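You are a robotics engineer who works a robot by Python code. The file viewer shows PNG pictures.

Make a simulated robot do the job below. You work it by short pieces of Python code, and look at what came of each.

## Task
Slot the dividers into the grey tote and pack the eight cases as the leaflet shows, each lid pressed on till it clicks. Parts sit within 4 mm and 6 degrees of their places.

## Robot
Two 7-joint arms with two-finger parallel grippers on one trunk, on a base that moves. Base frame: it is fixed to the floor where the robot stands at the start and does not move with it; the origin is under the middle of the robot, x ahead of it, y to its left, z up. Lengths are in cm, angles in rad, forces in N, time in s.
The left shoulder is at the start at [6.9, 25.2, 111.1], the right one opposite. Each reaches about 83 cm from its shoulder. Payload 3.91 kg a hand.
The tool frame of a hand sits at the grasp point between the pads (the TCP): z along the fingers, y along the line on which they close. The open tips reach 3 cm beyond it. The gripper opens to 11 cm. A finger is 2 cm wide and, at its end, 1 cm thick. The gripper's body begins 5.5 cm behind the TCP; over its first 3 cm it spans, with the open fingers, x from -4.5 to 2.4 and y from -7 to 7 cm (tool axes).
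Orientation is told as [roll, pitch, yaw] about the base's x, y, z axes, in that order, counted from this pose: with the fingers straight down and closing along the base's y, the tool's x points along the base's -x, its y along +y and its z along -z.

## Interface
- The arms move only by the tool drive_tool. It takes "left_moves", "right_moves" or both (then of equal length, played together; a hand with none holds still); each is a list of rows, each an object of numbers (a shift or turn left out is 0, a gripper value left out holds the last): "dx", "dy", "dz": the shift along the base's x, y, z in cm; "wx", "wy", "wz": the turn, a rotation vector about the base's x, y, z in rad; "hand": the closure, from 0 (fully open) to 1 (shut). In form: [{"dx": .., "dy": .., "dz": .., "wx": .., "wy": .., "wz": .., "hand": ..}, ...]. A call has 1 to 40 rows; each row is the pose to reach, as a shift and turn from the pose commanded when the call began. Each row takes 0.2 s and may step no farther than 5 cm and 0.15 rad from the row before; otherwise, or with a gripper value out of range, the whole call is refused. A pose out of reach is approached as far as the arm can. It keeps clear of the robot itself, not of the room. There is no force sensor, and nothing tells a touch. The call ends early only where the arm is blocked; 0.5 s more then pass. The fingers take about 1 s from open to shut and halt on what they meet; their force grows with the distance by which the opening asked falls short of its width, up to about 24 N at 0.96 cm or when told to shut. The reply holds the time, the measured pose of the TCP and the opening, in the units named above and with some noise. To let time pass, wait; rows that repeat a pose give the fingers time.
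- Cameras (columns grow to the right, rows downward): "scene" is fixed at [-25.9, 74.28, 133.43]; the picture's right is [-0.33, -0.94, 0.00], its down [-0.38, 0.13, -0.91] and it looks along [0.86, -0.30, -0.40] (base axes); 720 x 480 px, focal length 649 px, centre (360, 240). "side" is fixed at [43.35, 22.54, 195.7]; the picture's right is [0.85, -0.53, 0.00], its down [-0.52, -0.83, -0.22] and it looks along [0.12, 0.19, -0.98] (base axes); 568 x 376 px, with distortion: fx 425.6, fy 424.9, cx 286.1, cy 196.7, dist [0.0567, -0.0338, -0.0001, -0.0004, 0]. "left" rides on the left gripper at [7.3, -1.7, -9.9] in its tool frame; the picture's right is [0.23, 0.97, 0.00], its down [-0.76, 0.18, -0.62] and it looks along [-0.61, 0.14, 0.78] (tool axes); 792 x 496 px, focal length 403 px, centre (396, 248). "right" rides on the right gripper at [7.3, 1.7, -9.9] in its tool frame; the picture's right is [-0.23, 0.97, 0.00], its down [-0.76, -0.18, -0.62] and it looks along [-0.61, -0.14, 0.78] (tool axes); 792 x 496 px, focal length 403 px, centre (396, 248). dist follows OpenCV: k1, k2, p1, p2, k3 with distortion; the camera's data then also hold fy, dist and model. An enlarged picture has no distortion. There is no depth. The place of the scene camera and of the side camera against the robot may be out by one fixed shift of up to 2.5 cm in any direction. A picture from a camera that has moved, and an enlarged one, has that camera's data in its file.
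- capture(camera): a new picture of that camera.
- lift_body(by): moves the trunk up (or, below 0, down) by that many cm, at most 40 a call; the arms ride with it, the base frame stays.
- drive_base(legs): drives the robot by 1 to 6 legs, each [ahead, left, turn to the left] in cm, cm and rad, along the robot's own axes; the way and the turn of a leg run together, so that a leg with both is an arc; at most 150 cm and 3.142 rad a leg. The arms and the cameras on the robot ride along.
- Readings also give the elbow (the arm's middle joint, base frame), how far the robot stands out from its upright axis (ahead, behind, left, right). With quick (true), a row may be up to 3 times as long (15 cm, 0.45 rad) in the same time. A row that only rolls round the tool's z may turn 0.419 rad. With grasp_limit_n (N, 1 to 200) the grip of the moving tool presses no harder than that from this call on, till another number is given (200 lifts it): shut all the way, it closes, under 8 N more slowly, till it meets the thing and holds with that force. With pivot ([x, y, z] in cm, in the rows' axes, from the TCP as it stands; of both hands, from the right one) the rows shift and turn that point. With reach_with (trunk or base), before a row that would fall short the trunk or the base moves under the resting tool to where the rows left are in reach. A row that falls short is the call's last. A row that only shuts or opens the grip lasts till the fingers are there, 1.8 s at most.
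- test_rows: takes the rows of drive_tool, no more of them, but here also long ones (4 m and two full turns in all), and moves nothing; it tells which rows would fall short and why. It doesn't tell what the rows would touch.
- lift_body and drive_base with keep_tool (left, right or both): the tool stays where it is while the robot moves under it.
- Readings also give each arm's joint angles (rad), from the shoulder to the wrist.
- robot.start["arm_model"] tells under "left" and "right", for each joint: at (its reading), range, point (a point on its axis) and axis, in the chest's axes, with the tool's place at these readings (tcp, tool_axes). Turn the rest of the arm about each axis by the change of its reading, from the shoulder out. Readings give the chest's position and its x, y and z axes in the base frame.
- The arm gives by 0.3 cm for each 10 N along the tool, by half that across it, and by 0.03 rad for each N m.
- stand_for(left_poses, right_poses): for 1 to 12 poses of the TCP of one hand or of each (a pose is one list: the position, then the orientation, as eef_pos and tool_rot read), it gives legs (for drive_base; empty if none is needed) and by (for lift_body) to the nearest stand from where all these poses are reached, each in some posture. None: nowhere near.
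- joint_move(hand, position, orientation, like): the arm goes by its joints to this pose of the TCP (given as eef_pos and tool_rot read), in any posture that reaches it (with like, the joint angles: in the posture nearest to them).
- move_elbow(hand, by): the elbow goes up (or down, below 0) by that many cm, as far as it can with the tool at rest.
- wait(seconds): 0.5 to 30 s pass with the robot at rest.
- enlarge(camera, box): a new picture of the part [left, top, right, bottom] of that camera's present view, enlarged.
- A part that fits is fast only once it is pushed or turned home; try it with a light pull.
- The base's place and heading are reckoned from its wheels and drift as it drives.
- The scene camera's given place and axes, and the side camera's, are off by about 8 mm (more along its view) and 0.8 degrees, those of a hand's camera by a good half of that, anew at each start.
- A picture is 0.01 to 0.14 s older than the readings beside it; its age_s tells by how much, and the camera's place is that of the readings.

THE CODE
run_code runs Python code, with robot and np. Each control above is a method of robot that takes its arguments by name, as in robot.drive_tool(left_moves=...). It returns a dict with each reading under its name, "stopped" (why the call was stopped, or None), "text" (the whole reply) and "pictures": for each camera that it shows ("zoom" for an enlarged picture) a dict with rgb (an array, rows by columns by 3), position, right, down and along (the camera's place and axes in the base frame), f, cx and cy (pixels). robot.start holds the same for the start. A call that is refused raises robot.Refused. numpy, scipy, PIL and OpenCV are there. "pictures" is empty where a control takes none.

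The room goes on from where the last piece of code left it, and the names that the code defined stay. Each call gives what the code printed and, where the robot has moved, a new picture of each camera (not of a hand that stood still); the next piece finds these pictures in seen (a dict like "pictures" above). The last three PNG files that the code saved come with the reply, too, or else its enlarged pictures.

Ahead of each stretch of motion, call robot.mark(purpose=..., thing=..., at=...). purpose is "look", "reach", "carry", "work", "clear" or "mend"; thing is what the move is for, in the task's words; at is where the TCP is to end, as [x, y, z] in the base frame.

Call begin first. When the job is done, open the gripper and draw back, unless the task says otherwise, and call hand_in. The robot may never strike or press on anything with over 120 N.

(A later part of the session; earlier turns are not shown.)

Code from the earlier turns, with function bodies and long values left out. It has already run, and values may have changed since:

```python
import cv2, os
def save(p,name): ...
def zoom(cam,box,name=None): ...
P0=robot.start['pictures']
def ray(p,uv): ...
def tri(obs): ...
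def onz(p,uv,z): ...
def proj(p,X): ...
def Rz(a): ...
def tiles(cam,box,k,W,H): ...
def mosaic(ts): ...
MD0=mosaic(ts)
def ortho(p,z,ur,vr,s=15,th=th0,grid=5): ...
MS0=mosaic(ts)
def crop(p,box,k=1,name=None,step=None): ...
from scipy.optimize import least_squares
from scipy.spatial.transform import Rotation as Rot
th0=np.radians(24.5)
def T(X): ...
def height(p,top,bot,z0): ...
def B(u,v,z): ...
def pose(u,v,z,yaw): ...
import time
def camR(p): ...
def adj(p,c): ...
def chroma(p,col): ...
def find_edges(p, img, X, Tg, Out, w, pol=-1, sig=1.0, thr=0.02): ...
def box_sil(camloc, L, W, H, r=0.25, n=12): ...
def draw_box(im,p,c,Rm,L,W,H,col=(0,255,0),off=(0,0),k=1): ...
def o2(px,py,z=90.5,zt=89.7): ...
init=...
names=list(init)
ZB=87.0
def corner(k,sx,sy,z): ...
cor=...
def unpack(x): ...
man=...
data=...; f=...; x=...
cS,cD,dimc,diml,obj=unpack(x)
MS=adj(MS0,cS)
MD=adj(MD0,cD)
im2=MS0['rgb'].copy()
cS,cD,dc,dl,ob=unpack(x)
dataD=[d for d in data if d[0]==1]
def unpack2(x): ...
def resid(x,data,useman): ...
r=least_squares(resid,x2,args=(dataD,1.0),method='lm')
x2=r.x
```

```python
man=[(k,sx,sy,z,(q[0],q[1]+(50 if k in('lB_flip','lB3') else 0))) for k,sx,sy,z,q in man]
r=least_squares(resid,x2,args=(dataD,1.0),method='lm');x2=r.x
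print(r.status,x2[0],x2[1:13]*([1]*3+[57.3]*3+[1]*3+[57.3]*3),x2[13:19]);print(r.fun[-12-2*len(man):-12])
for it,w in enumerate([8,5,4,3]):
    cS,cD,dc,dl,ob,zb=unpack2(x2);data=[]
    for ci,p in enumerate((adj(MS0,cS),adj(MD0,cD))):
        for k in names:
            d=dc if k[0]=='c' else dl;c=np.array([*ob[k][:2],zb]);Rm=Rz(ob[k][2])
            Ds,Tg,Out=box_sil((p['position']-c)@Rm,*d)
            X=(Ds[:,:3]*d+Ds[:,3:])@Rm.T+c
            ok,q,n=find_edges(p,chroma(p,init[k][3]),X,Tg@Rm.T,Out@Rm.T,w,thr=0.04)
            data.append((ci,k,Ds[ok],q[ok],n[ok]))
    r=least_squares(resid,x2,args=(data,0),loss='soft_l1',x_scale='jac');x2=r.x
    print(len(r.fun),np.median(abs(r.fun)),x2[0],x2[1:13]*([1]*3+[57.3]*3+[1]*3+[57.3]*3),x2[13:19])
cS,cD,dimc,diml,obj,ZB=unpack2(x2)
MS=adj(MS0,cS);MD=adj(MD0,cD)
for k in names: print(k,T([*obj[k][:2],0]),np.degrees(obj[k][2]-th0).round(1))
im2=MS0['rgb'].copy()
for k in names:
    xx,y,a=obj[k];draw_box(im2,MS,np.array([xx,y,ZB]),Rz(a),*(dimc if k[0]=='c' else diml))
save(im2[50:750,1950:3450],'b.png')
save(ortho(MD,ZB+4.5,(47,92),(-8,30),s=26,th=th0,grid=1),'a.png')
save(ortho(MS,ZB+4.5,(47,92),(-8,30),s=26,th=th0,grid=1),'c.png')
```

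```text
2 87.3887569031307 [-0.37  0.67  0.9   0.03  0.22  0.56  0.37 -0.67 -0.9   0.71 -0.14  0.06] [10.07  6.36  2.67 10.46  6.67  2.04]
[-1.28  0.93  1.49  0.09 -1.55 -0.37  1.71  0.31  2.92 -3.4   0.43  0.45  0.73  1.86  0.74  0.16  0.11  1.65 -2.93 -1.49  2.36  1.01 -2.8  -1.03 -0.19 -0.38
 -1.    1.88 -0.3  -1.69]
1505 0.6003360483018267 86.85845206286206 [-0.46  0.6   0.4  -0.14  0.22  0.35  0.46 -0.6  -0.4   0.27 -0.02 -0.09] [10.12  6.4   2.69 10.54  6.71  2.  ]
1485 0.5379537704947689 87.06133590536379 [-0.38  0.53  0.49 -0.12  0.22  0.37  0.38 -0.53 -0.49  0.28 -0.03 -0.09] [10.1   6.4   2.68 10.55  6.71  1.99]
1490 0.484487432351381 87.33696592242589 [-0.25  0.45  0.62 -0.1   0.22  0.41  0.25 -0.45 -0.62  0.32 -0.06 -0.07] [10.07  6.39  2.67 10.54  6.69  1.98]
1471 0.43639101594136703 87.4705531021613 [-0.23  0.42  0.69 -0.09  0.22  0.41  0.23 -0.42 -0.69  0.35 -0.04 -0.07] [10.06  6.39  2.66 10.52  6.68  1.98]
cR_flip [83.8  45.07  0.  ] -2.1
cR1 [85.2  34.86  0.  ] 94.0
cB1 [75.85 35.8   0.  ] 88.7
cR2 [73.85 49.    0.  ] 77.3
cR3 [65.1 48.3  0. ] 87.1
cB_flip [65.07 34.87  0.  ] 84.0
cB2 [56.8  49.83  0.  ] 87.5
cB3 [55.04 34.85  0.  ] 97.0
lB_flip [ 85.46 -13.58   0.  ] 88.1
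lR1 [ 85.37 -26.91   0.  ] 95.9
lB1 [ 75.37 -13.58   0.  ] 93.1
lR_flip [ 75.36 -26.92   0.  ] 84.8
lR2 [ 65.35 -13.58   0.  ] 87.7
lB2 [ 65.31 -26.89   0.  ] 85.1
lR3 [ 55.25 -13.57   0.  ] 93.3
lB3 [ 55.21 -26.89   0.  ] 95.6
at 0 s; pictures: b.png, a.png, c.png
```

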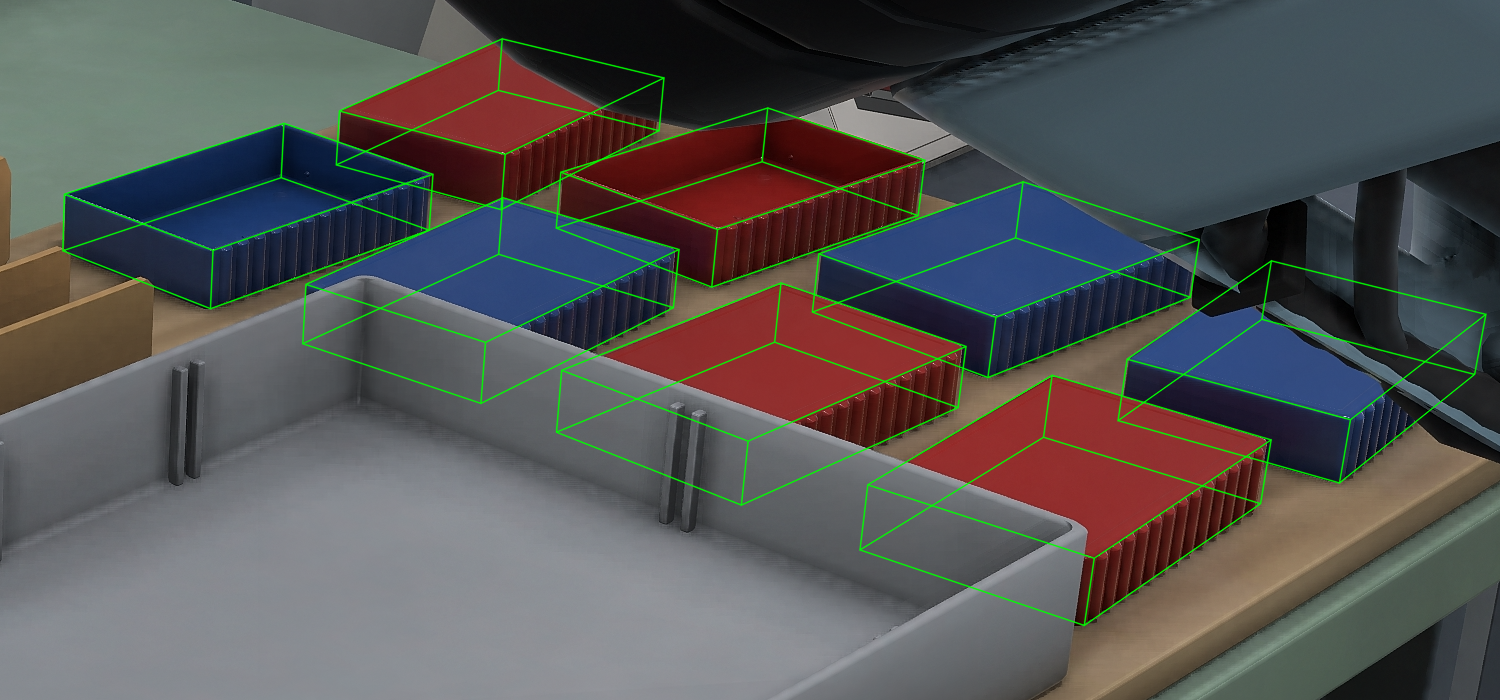

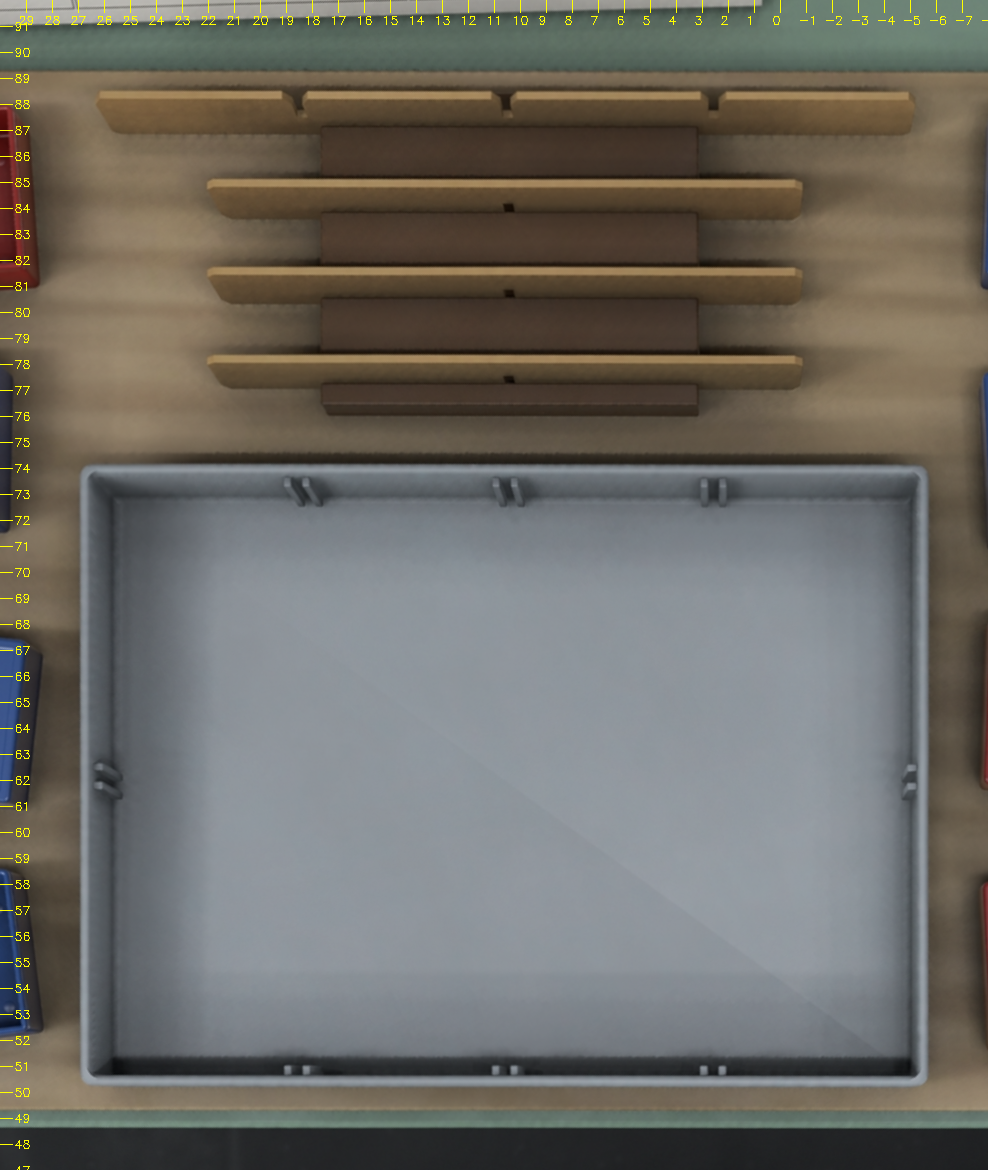

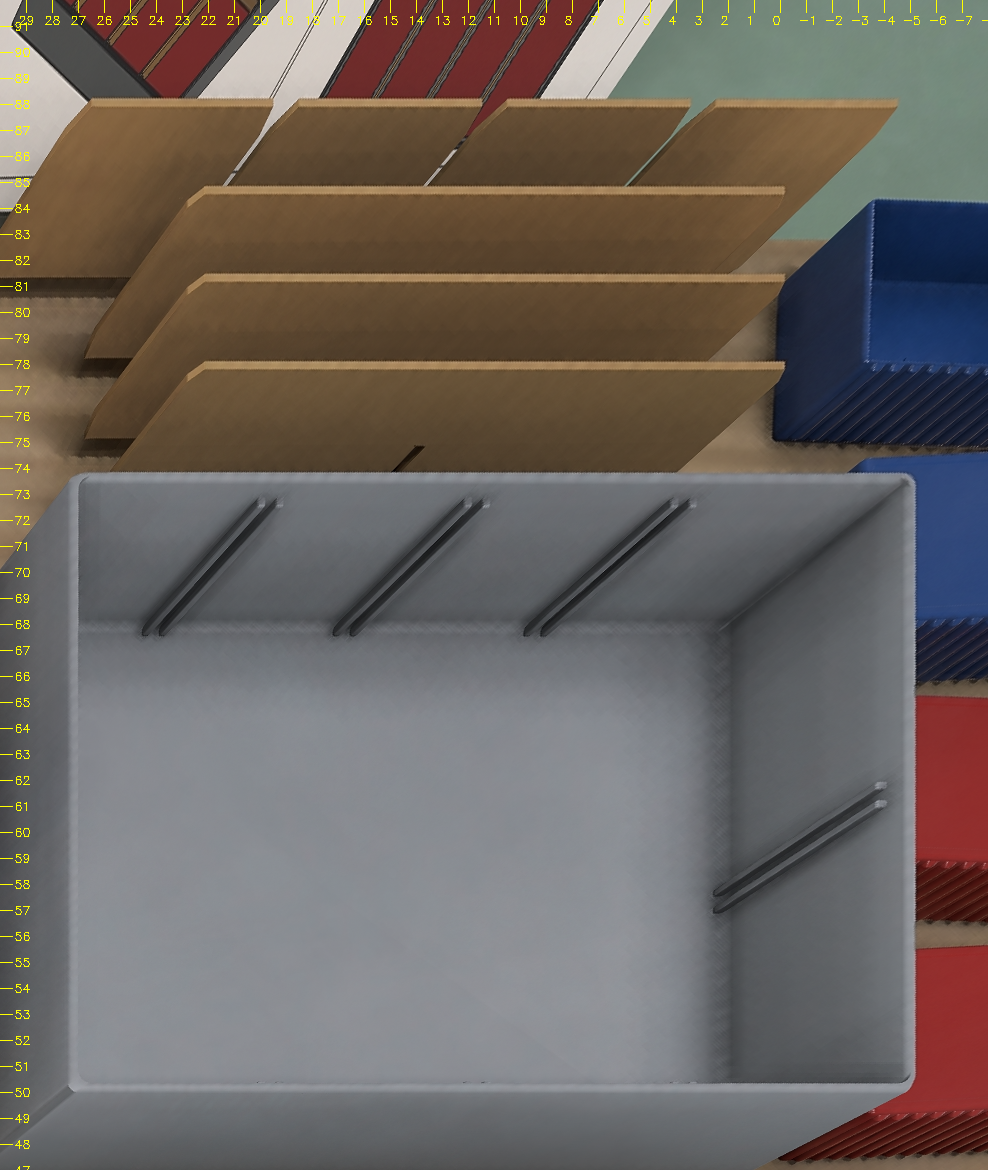

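```python
def oo(p,px,py,z=None,u1=92,v1=30,s=26):
    return (p,proj(p,B(u1-py/s,v1-px/s,ZB+4.5))[0])
def t2(a,b):
    X,e=tri([oo(MD,*a),oo(MS,*b)]);return T(X)-[0,0,ZB],e
print('rib top',t2((497,481),(468,503)),t2((516,481),(485,503)),t2((909,769),(881,786)),t2((909,787),(881,804)))
print('rib bot',t2((502,504),(336,635)),t2((521,504),(352,635)),t2((904,778),(716,896)))
print('rim',t2((924,469),(911,477)),t2((84,469),(73,480)),t2((84,1082),(72,1090)),t2((924,1082),(911,1089)))
print('long top',t2((281,95),(272,102)),t2((304,95),(298,102)),t2((491,95),(482,102)),t2((909,96),(897,103)),t2((100,95),(90,102)))
print('short top',t2((211,360),(204,365)),t2((797,360),(783,365)),t2((211,184),(204,190)))
print('short slot top',t2((509,376),(419,447)))
crop(MS,[1100,380,1500,680],3,'a.png',20)
crop(MS,[1620,540,1820,760],4,'b.png',20)
crop(MS,[700,1400,1100,1830],2,'c.png',20)
```

```text
rib top (array([73.67, 10.95,  3.84]), [0.01, 0.01]) (array([73.69, 10.23,  3.81]), [0.03, 0.03]) (array([62.5 , -5.  ,  3.93]), [0.0, 0.0]) (array([61.8 , -5.  ,  3.93]), [0.0, 0.0])
rib bot (array([73.54, 11.02,  0.36]), [0.03, 0.03]) (array([73.57, 10.28,  0.32]), [0.01, 0.01]) (array([62.57, -5.07,  0.33]), [0.05, 0.05])
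rim (array([74.04, -5.54,  4.24]), [0.02, 0.02]) (array([74.02, 26.83,  4.2 ]), [0.01, 0.01]) (array([50.39, 26.85,  4.19]), [0.0, 0.0]) (array([50.38, -5.56,  4.23]), [0.0, 0.0])
long top (array([88.44, 19.25,  4.29]), [0.02, 0.02]) (array([88.39, 18.32,  4.35]), [0.02, 0.02]) (array([88.43, 11.15,  4.3 ]), [0.02, 0.02]) (array([88.43, -4.95,  4.27]), [0.04, 0.04]) (array([88.47, 26.24,  4.27]), [0.04, 0.04])
short top (array([78.21, 21.93,  4.33]), [0.02, 0.02]) (array([78.3 , -0.61,  4.24]), [0.08, 0.08]) (array([84.99, 21.93,  4.33]), [0.01, 0.01])
short slot top (array([78.16, 10.62,  2.38]), [0.04, 0.04])
at 0 s; pictures: a.png, b.png, c.png
```

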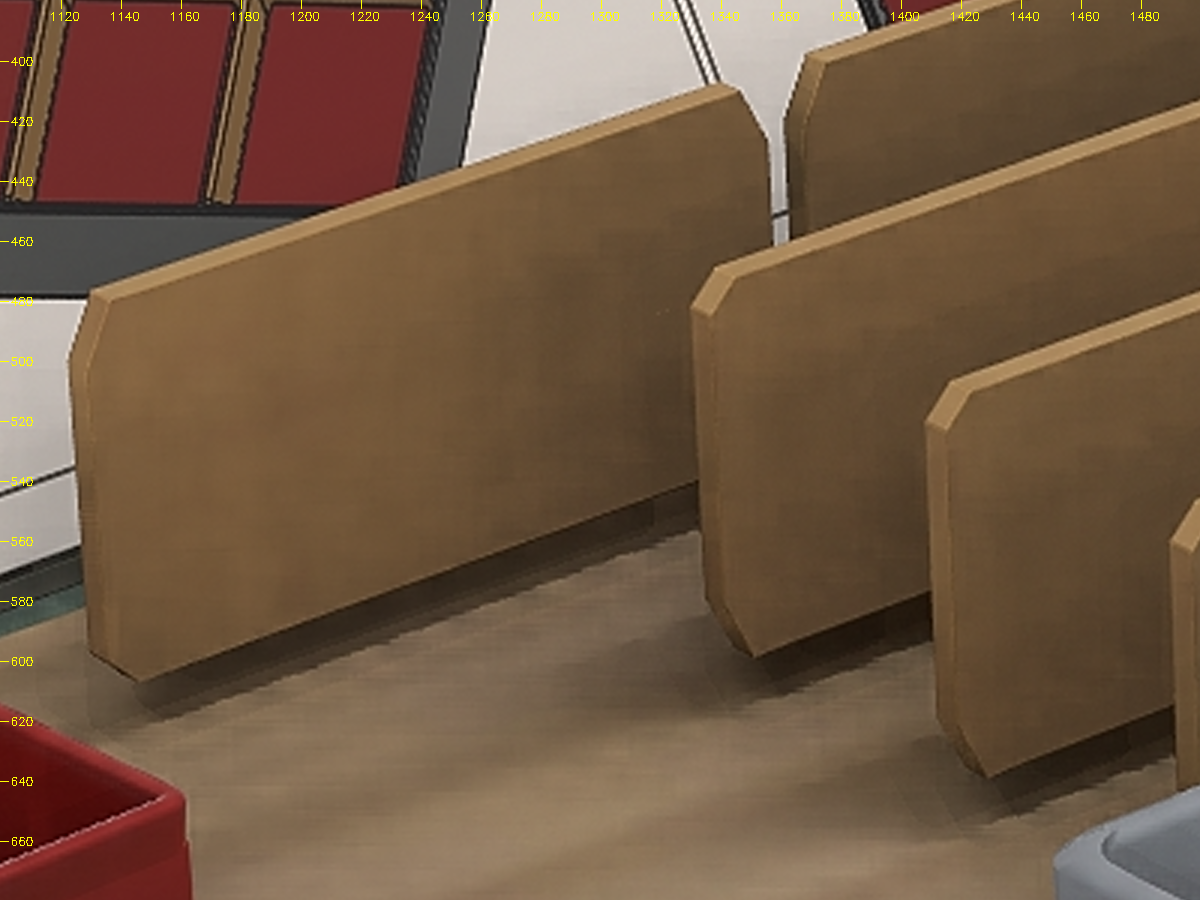

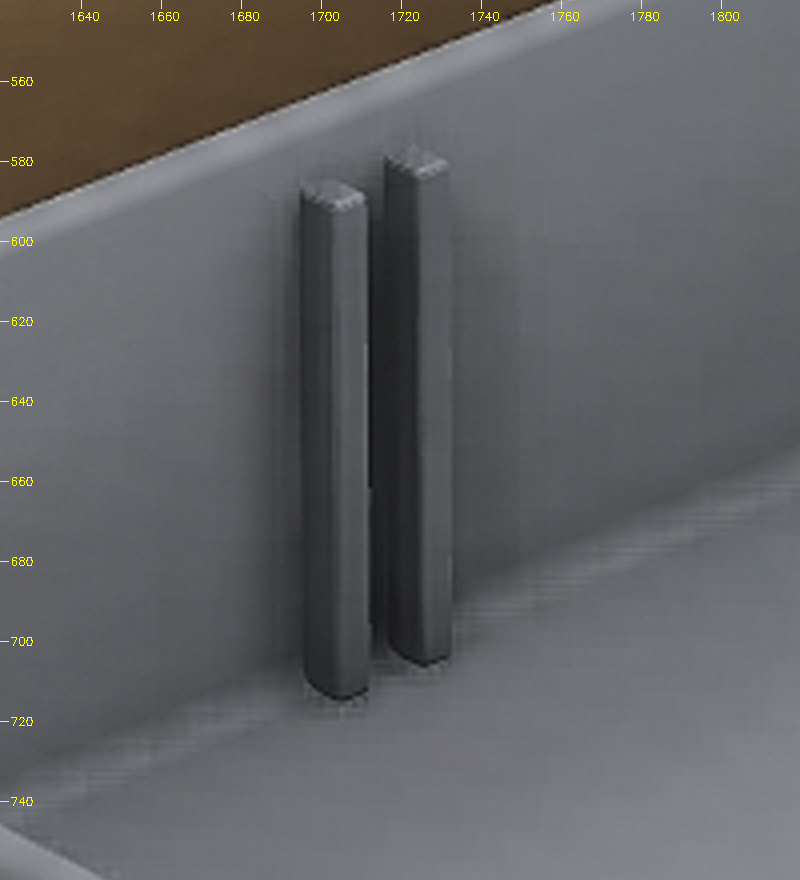

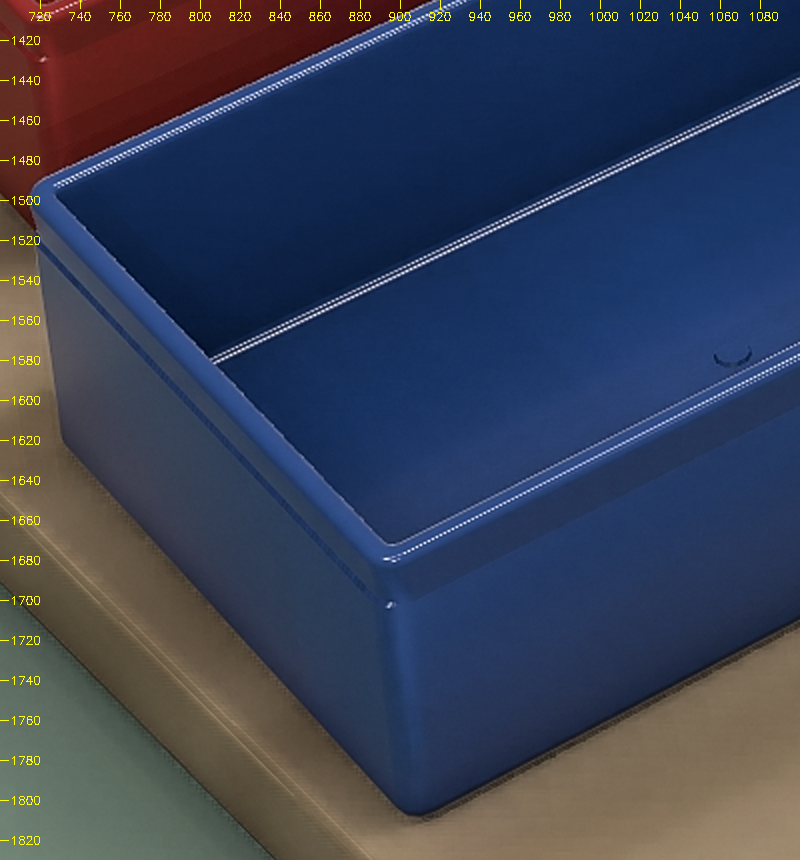

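```python
crop(MS,[2000,160,2400,380],3,'a.png',20)
crop(MS,[950,260,1300,500],3,'b.png',20)
save(ortho(MD,ZB+2.0,(70,90),(-34,-7),s=40,th=th0,grid=1),'c.png')
```

```text
at 0 s; pictures: a.png, b.png, c.png
```

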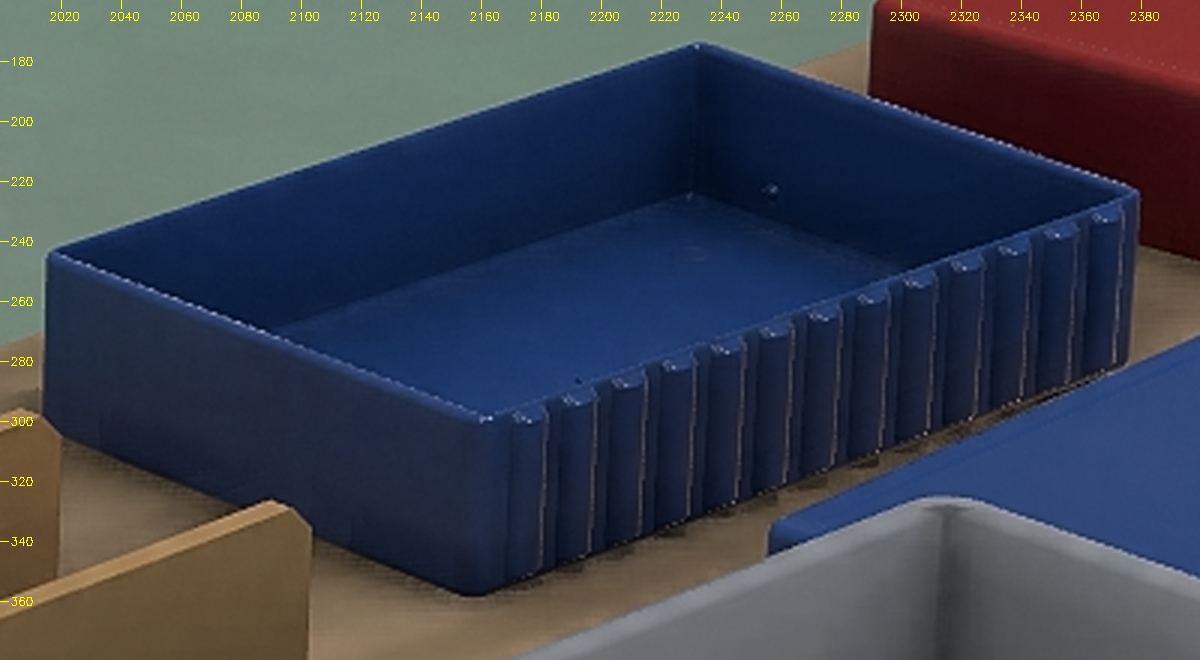

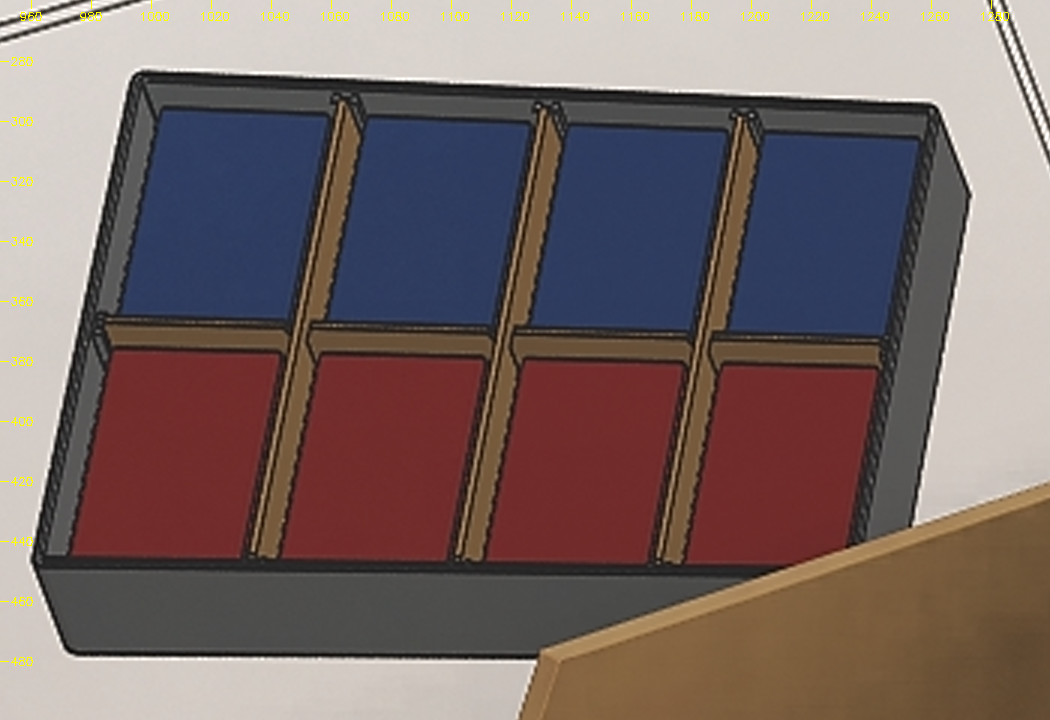

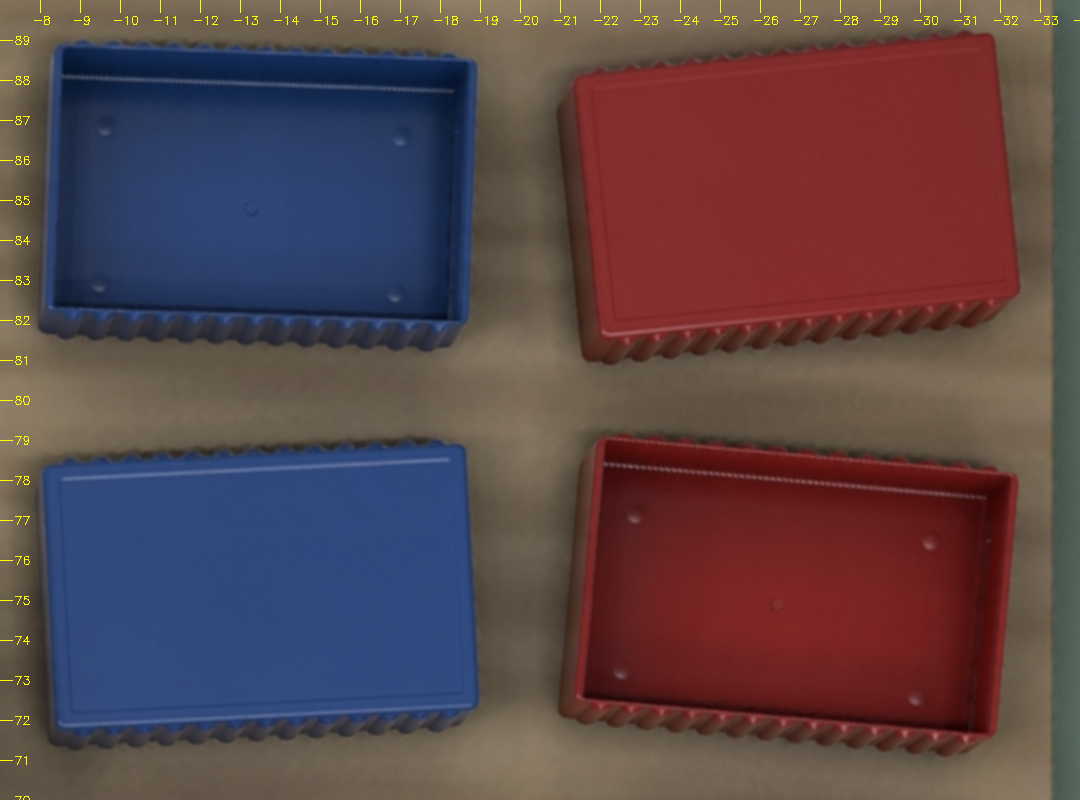

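```python
R0=np.diag([-1.,1,-1])
def rotm(rpy): return Rot.from_euler('xyz',rpy).as_matrix()@R0
def rpy_of(Rm): return Rot.from_matrix(Rm@R0.T).as_euler('xyz')
def snap(cam,k=3,box=None):
    W,H={'left':(792,496),'right':(792,496),'scene':(720,480),'side':(568,376)}[cam]
    if box is None: box=[0,0,W,345 if cam in('left','right') else H]
    ts=tiles(cam,box,k,W,H);m=mosaic(ts);m['cx']-=0.5;m['cy']-=0.5
    m['position']=np.mean([t['position'] for t in ts],0)
    Rm=Rot.from_matrix([camR(t) for t in ts]).mean().as_matrix();m['right'],m['down'],m['along']=Rm.T
    m['spread']=np.std([t['position'] for t in ts],0),np.std([t['along'] for t in ts],0);m['cam']=cam
    return m
t=time.time();L0=snap('left',3);R0p=snap('right',3);print(time.time()-t,L0['rgb'].shape,L0['spread'],R0p['spread'],L0['position'],P0['left']['position'])
for p,nm in((L0,'a.png'),(R0p,'b.png')):
    im=p['rgb'].copy()
    for k in names:
        xx,y,a=obj[k]
        if (np.array([xx,y,ZB])-p['position'])@p['along']>10: draw_box(im,p,np.array([xx,y,ZB]),Rz(a),*(dimc if k[0]=='c' else diml))
    draw_box(im,p,B(62.2,10.65,ZB),Rz(th0),23.8,32.55,4.25)
    save(cv2.resize(im,None,fx=.7,fy=.7,interpolation=cv2.INTER_AREA),nm)
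```

```text
32.37043786048889 (1035, 2376, 3) (array([0., 0., 0.]), array([0., 0., 0.])) (array([0., 0., 0.]), array([0., 0., 0.])) [ 13.93  28.01 127.15] [ 13.93  28.01 127.15]
at 0 s; pictures: a.png, b.png
```

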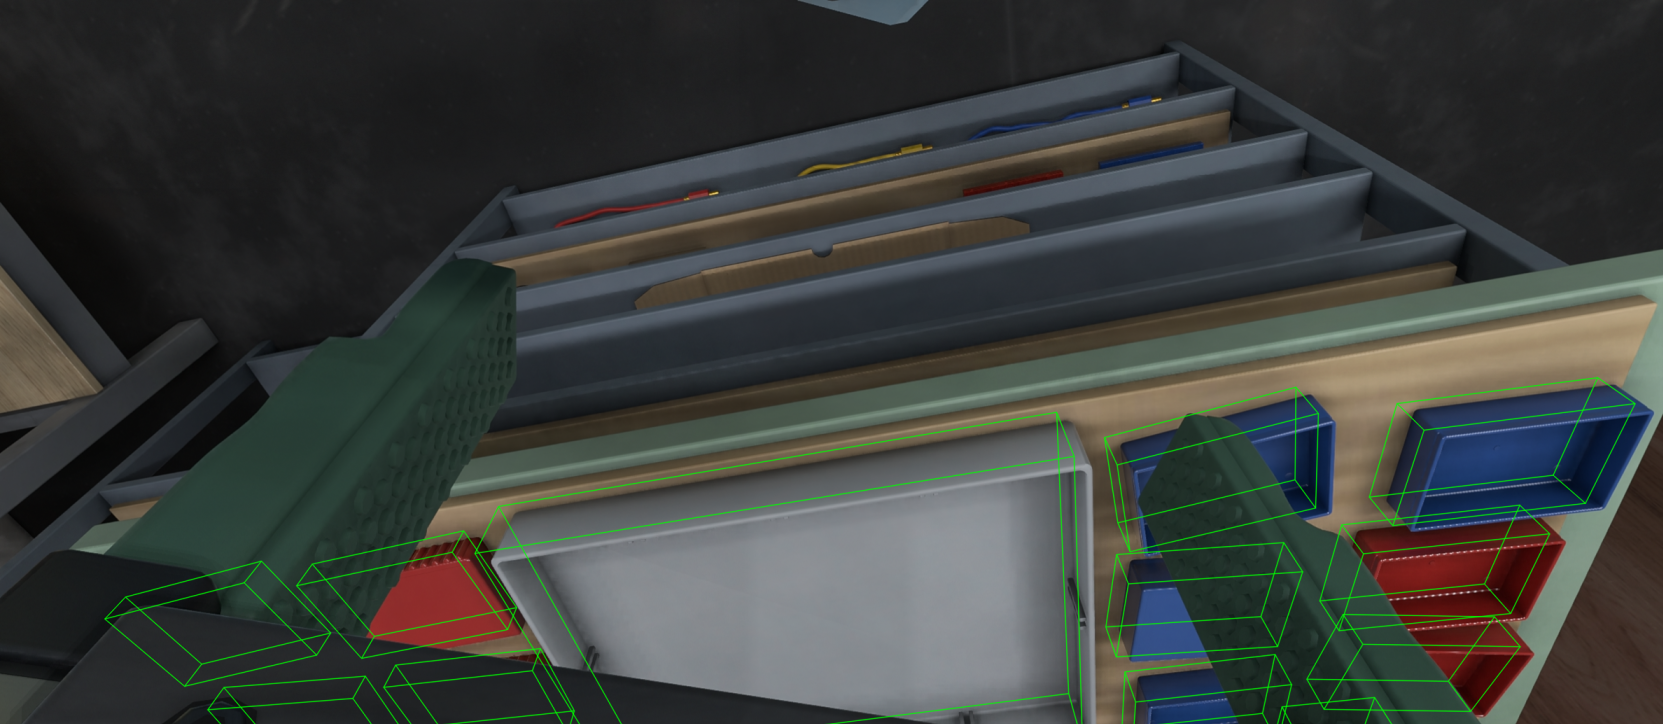

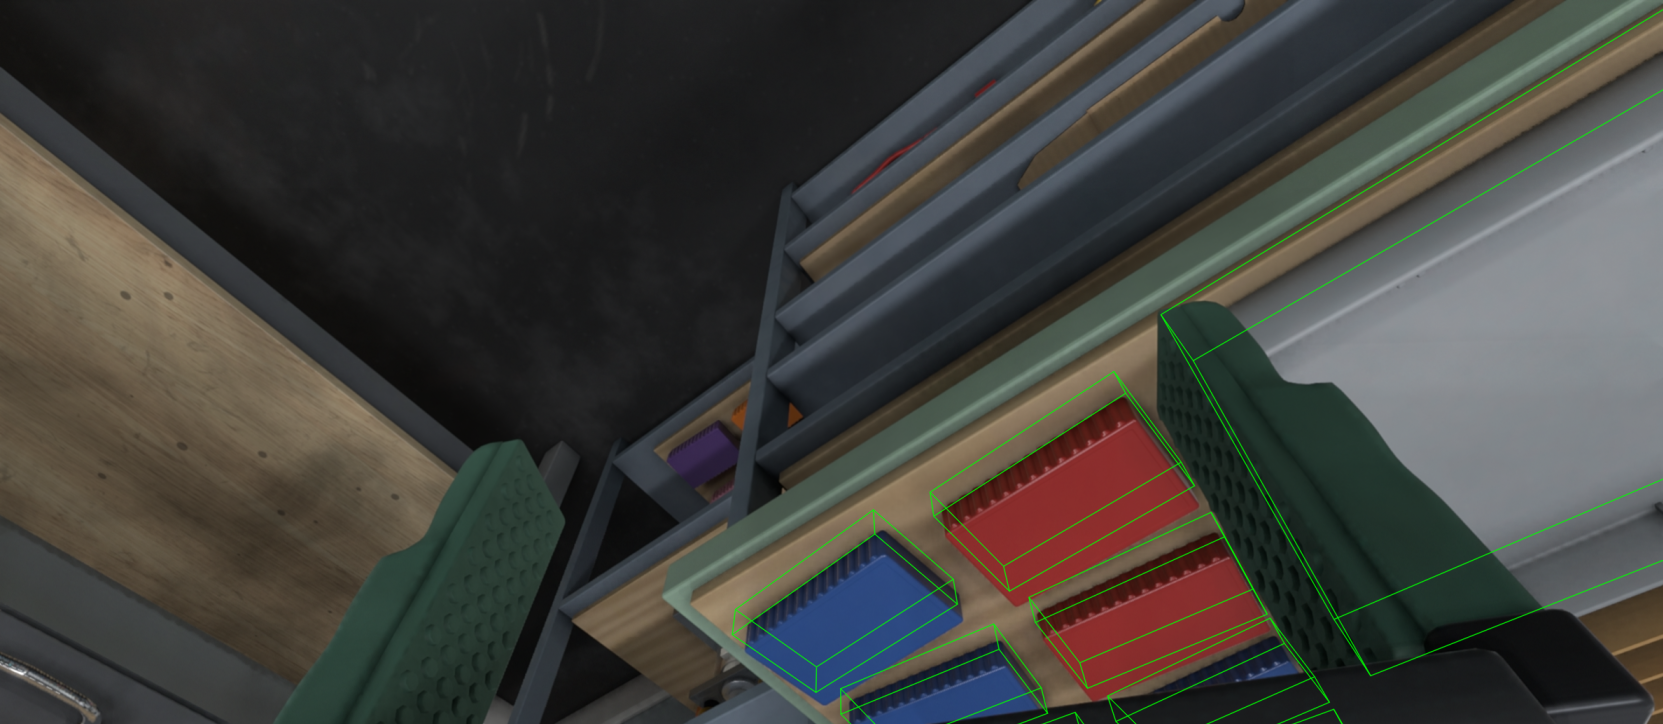

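```python
def rel_rows(p0,Rs,poses):
    rows=[]
    for p,Rm in poses:
        d=np.array(p)-p0;w=Rot.from_matrix(Rm@Rs.T).as_rotvec()
        rows.append(dict(dx=float(d[0]),dy=float(d[1]),dz=float(d[2]),wx=float(w[0]),wy=float(w[1]),wz=float(w[2])))
    return rows
def down(yaw): return Rz(yaw)@R0
def trial(hand,pts,u0=26,v0=10.6):
    p0=np.array(robot.start[hand+'_eef_pos']);Rs=rotm(robot.start[hand+'_tool_rot'])
    poses=[([u-u0+0.41,v-v0-0.37,z],down(np.radians(a))) for u,v,z,a in pts]
    try:
        r=robot.test_rows(**{hand+'_moves':rel_rows(p0,Rs,poses)});print(hand,pts[-1],r['text'])
    except robot.Refused as e: print('refused',e)
for hand,sg in (('right',-1),('left',1)):
    trial(hand,[(70,10.6,106,sg*45),(88.5,10.6,102,sg*90),(88.5,10.6,93,sg*90),(88.5,10.6,100,sg*90),(62.2,10.6,99,sg*90),(62.2,10.6,93,sg*90)])
    for a in (0,sg*179):
        trial(hand,[(62,10.6,104,sg*90)]+[(u,v,93,a) for u,v in [(68,22.6),(68,-1.4),(56.4,-1.4),(56.4,22.6)]])
trial('left',[(60,35,104,90)]+[(u,v,91,a) for u,v,a in [(55,35,97),(57,50,87),(65,48,87),(74,49,77),(85,35,94),(76,36,89),(84,45,0)]])
trial('right',[(60,-10,104,-90)]+[(u,v,91,a) for u,v,a in [(55,-13.6,-87),(55,-27,-85),(85,-27,-84),(85,-13.6,-92)]])
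```

```text
right (62.2, 10.6, 93, -90) every row is in reach
right (56.4, 22.6, 93, 0) every row is in reach
right (56.4, 22.6, 93, -179) every row is in reach
left (62.2, 10.6, 93, 90) left hand would fall short: row 1, 2, 3, 4, 5, 6 (row 1: the arm would meet the other arm; short by 15.8 cm and 0.314 rad; the last pose is in reach with the trunk moved by 5.0 cm; with reach_with the robot looks for a place from which the rows are in reach)
left (56.4, 22.6, 93, 0) left hand would fall short: row 1, 2, 3, 4, 5 (row 1: joint 2 at its end (1 is at the shoulder); short by 13.3 cm and 0.593 rad; another posture of the arm reaches the last pose; with reach_with the robot looks for a place from which the rows are in reach)
left (56.4, 22.6, 93, 179) left hand would fall short: row 1, 2, 3, 4, 5 (row 1: joint 2 at its end (1 is at the shoulder); short by 13.3 cm and 0.593 rad; another posture of the arm reaches the last pose; with reach_with the robot looks for a place from which the rows are in reach)
left (84, 45, 91, 0) left hand would fall short: row 2, 3 (row 2: joint 4 at its end (1 is at the shoulder); short by 6.8 cm and 0.052 rad; another posture of the arm reaches the last pose; with reach_with the robot looks for a place from which the rows are in reach)
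right (85, -13.6, 91, -92) right hand would fall short: row 2, 3 (row 2: joint 4 at its end (1 is at the shoulder); short by 6.8 cm and 0.017 rad; another posture of the arm reaches the last pose; with reach_with the robot looks for a place from which the rows are in reach)
at 0 s; pictures: scene, side
```

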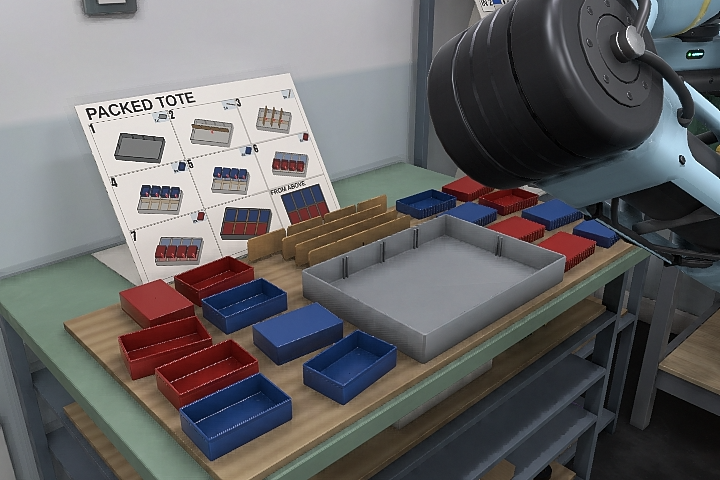

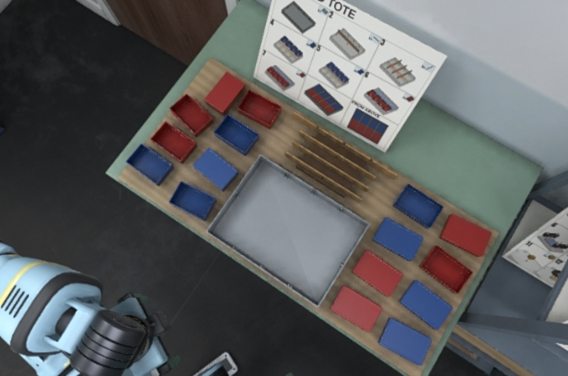

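```python
AM=robot.start['arm_model']
def fk(hand,q,full=False):
    m=AM[hand];Rm=np.eye(3);t=np.zeros(3);pts=[]
    for i in range(7):
        a=np.array(m['axis'][i]);a=a/np.linalg.norm(a);p=np.array(m['point'][i])
        pts.append(Rm@p+t)
        Ri=Rot.from_rotvec(a*(q[i]-m['at'][i])).as_matrix()
        t=Rm@(p-Ri@p)+t;Rm=Rm@Ri
    P=Rm@np.array(m['tcp'])+t;A=Rm@np.array(m['tool_axes']).T
    return (P,A,np.array(pts)) if full else (P,A)
q=np.array(AM['right']['at'])
for q4 in (0.035,0.2,0.4,0.6,0.8,1.0,1.5,2.0,2.2,2.4,2.513):
    q[3]=q4;P,A,pts=fk('right',q,True);print(q4,np.linalg.norm(pts[5]-pts[1]).round(1),np.linalg.norm(P-pts[5]).round(1))
p0=np.array(robot.start['right_eef_pos'])
for tgt in [(22,-25,91),(26,-25,91),(30,-25,91),(33,-25,91),(36,-25,91)]:
    d=np.array(tgt)-p0
    r=robot.test_rows(right_moves=[dict(dx=d[0],dy=d[1],dz=d[2],wz=-1.57)])
    print(tgt,r['text'])
for xx in (64,66,68,70,72,74):
    print(xx,robot.stand_for(right_poses=[[xx,0,93,0,0,-1.57]])['text'].replace('\n',' '))
print(robot.stand_for(right_poses=[[63,0,93,0,0,-1.57],[29,-24,91,0,0,-1.57]])['text'])
print(robot.stand_for(right_poses=[[60,-37,91,0,0,-1.57],[29,-24,91,0,0,-1.57]])['text'])
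```

```text
0.035 64.1 19.0
0.2 64.3 19.0
0.4 63.9 19.0
0.6 62.9 19.0
0.8 61.3 19.0
1.0 59.1 19.0
1.5 50.9 19.0
2.0 39.7 19.0
2.2 34.5 19.0
2.4 28.9 19.0
2.513 25.6 19.0
(22, -25, 91) right hand would fall short: row 1 (row 1: joint 4 at its end (1 is at the shoulder); short by 16.2 cm and 0.663 rad; the last pose is in reach with the trunk moved by -30.0 cm; with reach_with the robot looks for a place from which the rows are in reach)
(26, -25, 91) right hand would fall short: row 1 (row 1: joint 4 at its end (1 is at the shoulder); short by 12.8 cm and 0.541 rad; the last pose is in reach with the trunk moved by 10.0 cm; with reach_with the robot looks for a place from which the rows are in reach)
(30, -25, 91) right hand would fall short: row 1 (row 1: joint 4 at its end (1 is at the shoulder); short by 7.8 cm and 0.332 rad; the last pose is in reach with the trunk moved by 10.0 cm; with reach_with the robot looks for a place from which the rows are in reach)
(33, -25, 91) every row is in reach
(36, -25, 91) every row is in reach
64 legs: [[15.0, 0.0, 0.0]] by: 0.0
66 legs: [[15.0, 0.0, 0.0]] by: 0.0
68 legs: [[15.0, 7.5, 0.0]] by: 0.0
70 legs: [[15.0, 7.5, 0.0]] by: 0.0
72 legs: [[15.0, 15.0, 0.0]] by: 0.0
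74 legs: [[22.5, 0.0, 0.0]] by: 0.0
legs: [[7.5, 22.5, 0.0]]
by: 0.0
legs: [[7.5, -15.0, 0.0]]
by: 10.0
at 0 s; pictures: scene, side
```

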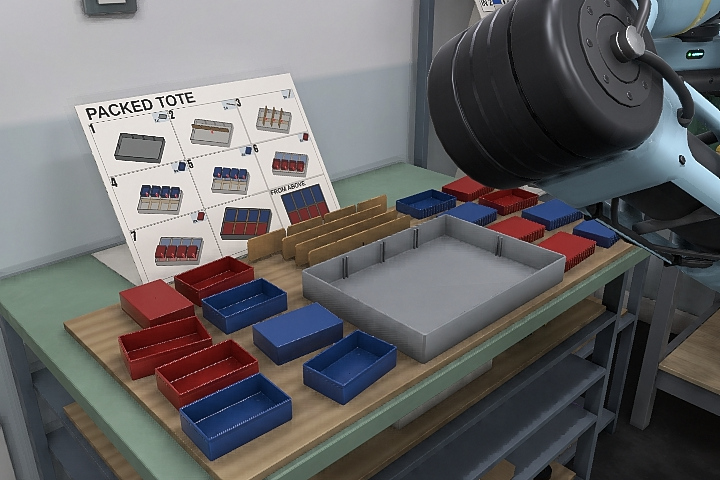

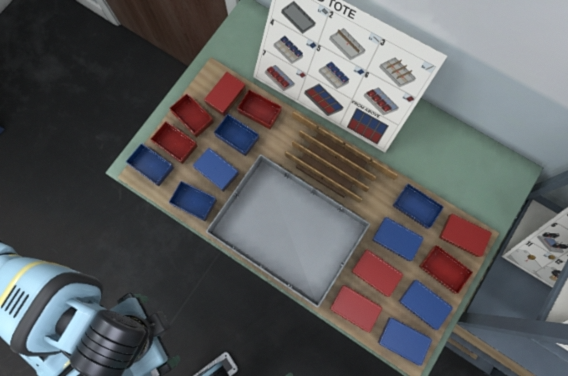

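```python
tgt=B(27,11.5,0);x0,y0,h0=robot.start['robot x, y, heading']
dth=th0-h0;d=(Rz(-h0)@(tgt-[x0,y0,0]))[:2]
V=np.array([[np.sin(dth),-(1-np.cos(dth))],[1-np.cos(dth),np.sin(dth)]])/dth
leg=np.linalg.solve(V,d);print(tgt,leg,dth)
rel=Rz(-h0)@(np.array(robot.start['right_eef_pos'])-[x0,y0,0])
robot.mark(purpose='reach',thing='long divider',at=[float(a) for a in tgt+Rz(th0)@rel])
r=robot.drive_base(legs=[[float(leg[0]),float(leg[1]),float(dth)]]);print(r['text'])
last=r
```

```text
[19.8  21.66  0.  ] [23.78 17.59] 0.4306056667386107
time_s: 6.3
left_eef_pos: [26.87, 56.22, 117.25]
left_tool_rot: [0.001, 0.0, 0.395]
left_finger_gap: 11.02
left_joint angles: [0.777, 2.026, 0.672, 2.382, -0.548, 1.78, -2.11]
left_elbow: [2.17, 72.61, 127.51]
right_eef_pos: [50.75, 38.0, 112.32]
right_tool_rot: [0.0, 0.0, 0.397]
right_finger_gap: 10.98
right_joint angles: [2.351, 0.091, -1.223, 1.738, -1.223, 1.876, -1.391]
right_elbow: [64.28, 12.02, 121.03]
trunk travel left (down, up): [-37.5, 13.9]
robot x, y, heading: [18.53, 20.1, 0.394]
stands out: [45.4, 30.0, 61.9, 32.0]
chest position: [23.29, 22.42, 112.0]
chest axes: [[0.8071, 0.3376, -0.4843], [-0.3859, 0.9225, 0.0], [0.4468, 0.1869, 0.8749]]
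stopped in leg 1: the robot was blocked (the scanner: something stands in the base's way); the commanded pose is now the measured one
at 6 s; pictures: scene, right, left, side
```

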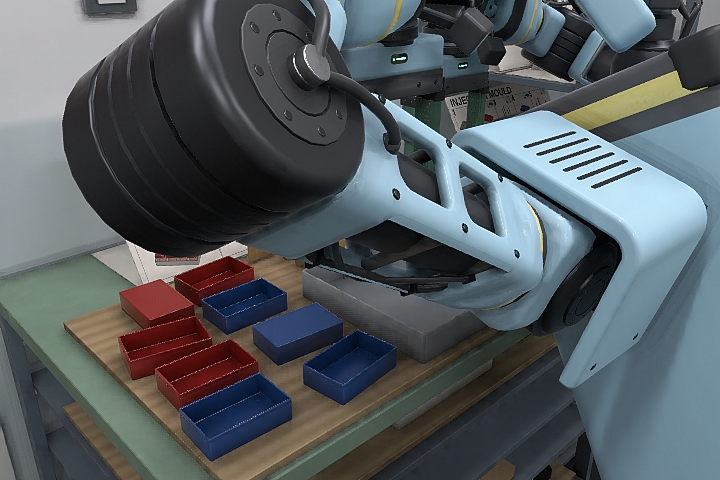

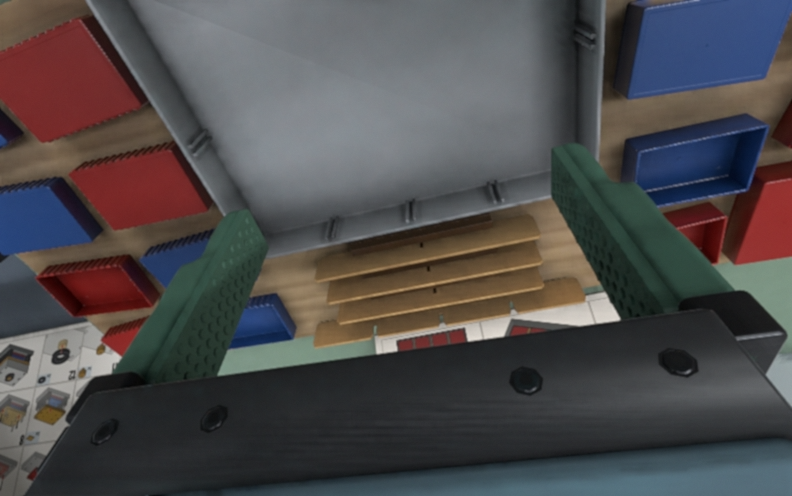

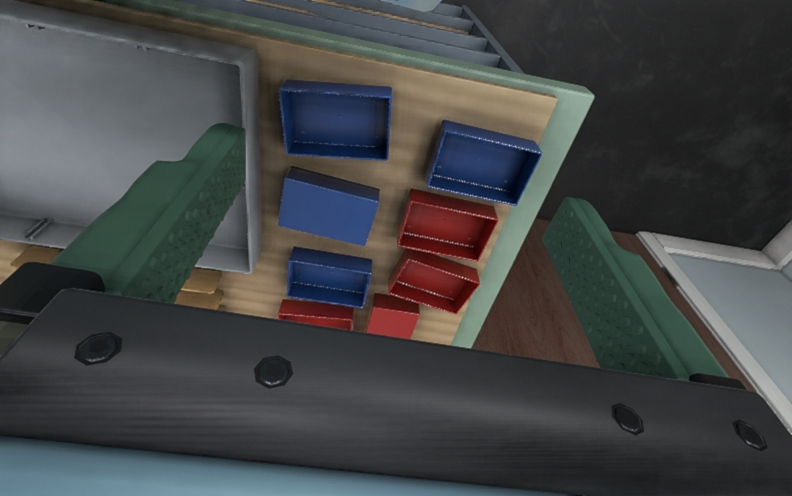

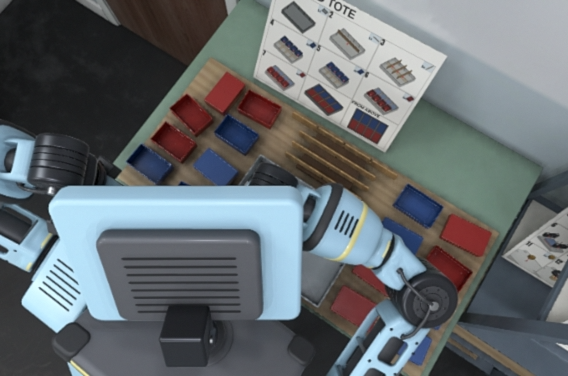

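```python
np.set_printoptions(precision=3,suppress=True,linewidth=170)
print(r.keys())
for i in range(5):
    c=robot.capture(camera='right');p=c['pictures']['right'];print(c['text'][:100].replace('\n',' '),p['position'],p['along'],p['right'],p['age_s'])
L1=snap('left',3);R1=snap('right',3);print(L1['spread'],R1['spread'])
print(R1['position'],last['pictures']['right']['position'] if last['pictures'] else None)
for p,nm in((L1,'a.png'),(R1,'b.png')): save(cv2.resize(p['rgb'],None,fx=.7,fy=.7,interpolation=cv2.INTER_AREA),nm)
```

```text
dict_keys(['stopped', 'text', 'time_s', 'left_eef_pos', 'left_tool_rot', 'left_finger_gap', 'left_joint angles', 'left_elbow', 'right_eef_pos', 'right_tool_rot', 'right_finger_gap', 'right_joint angles', 'right_elbow', 'trunk travel left (down, up)', 'robot x, y, heading', 'stands out', 'chest position', 'chest axes', 'stopped in leg 1', 'pictures'])
taken [ 43.47  36.7  122.19] [ 0.615  0.105 -0.782] [-0.165  0.986  0.004] 0.041
taken [ 43.47  36.7  122.19] [ 0.615  0.105 -0.782] [-0.165  0.986  0.004] 0.041
taken [ 43.47  36.7  122.19] [ 0.615  0.105 -0.782] [-0.165  0.986  0.004] 0.041
taken [ 43.47  36.7  122.19] [ 0.615  0.105 -0.782] [-0.165  0.986  0.004] 0.041
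taken [ 43.47  36.7  122.19] [ 0.615  0.105 -0.782] [-0.165  0.986  0.004] 0.041
(array([0., 0., 0.]), array([0., 0., 0.])) (array([0., 0., 0.]), array([0., 0., 0.]))
[ 43.47  36.7  122.19] None
at 6 s; pictures: a.png, b.png
```

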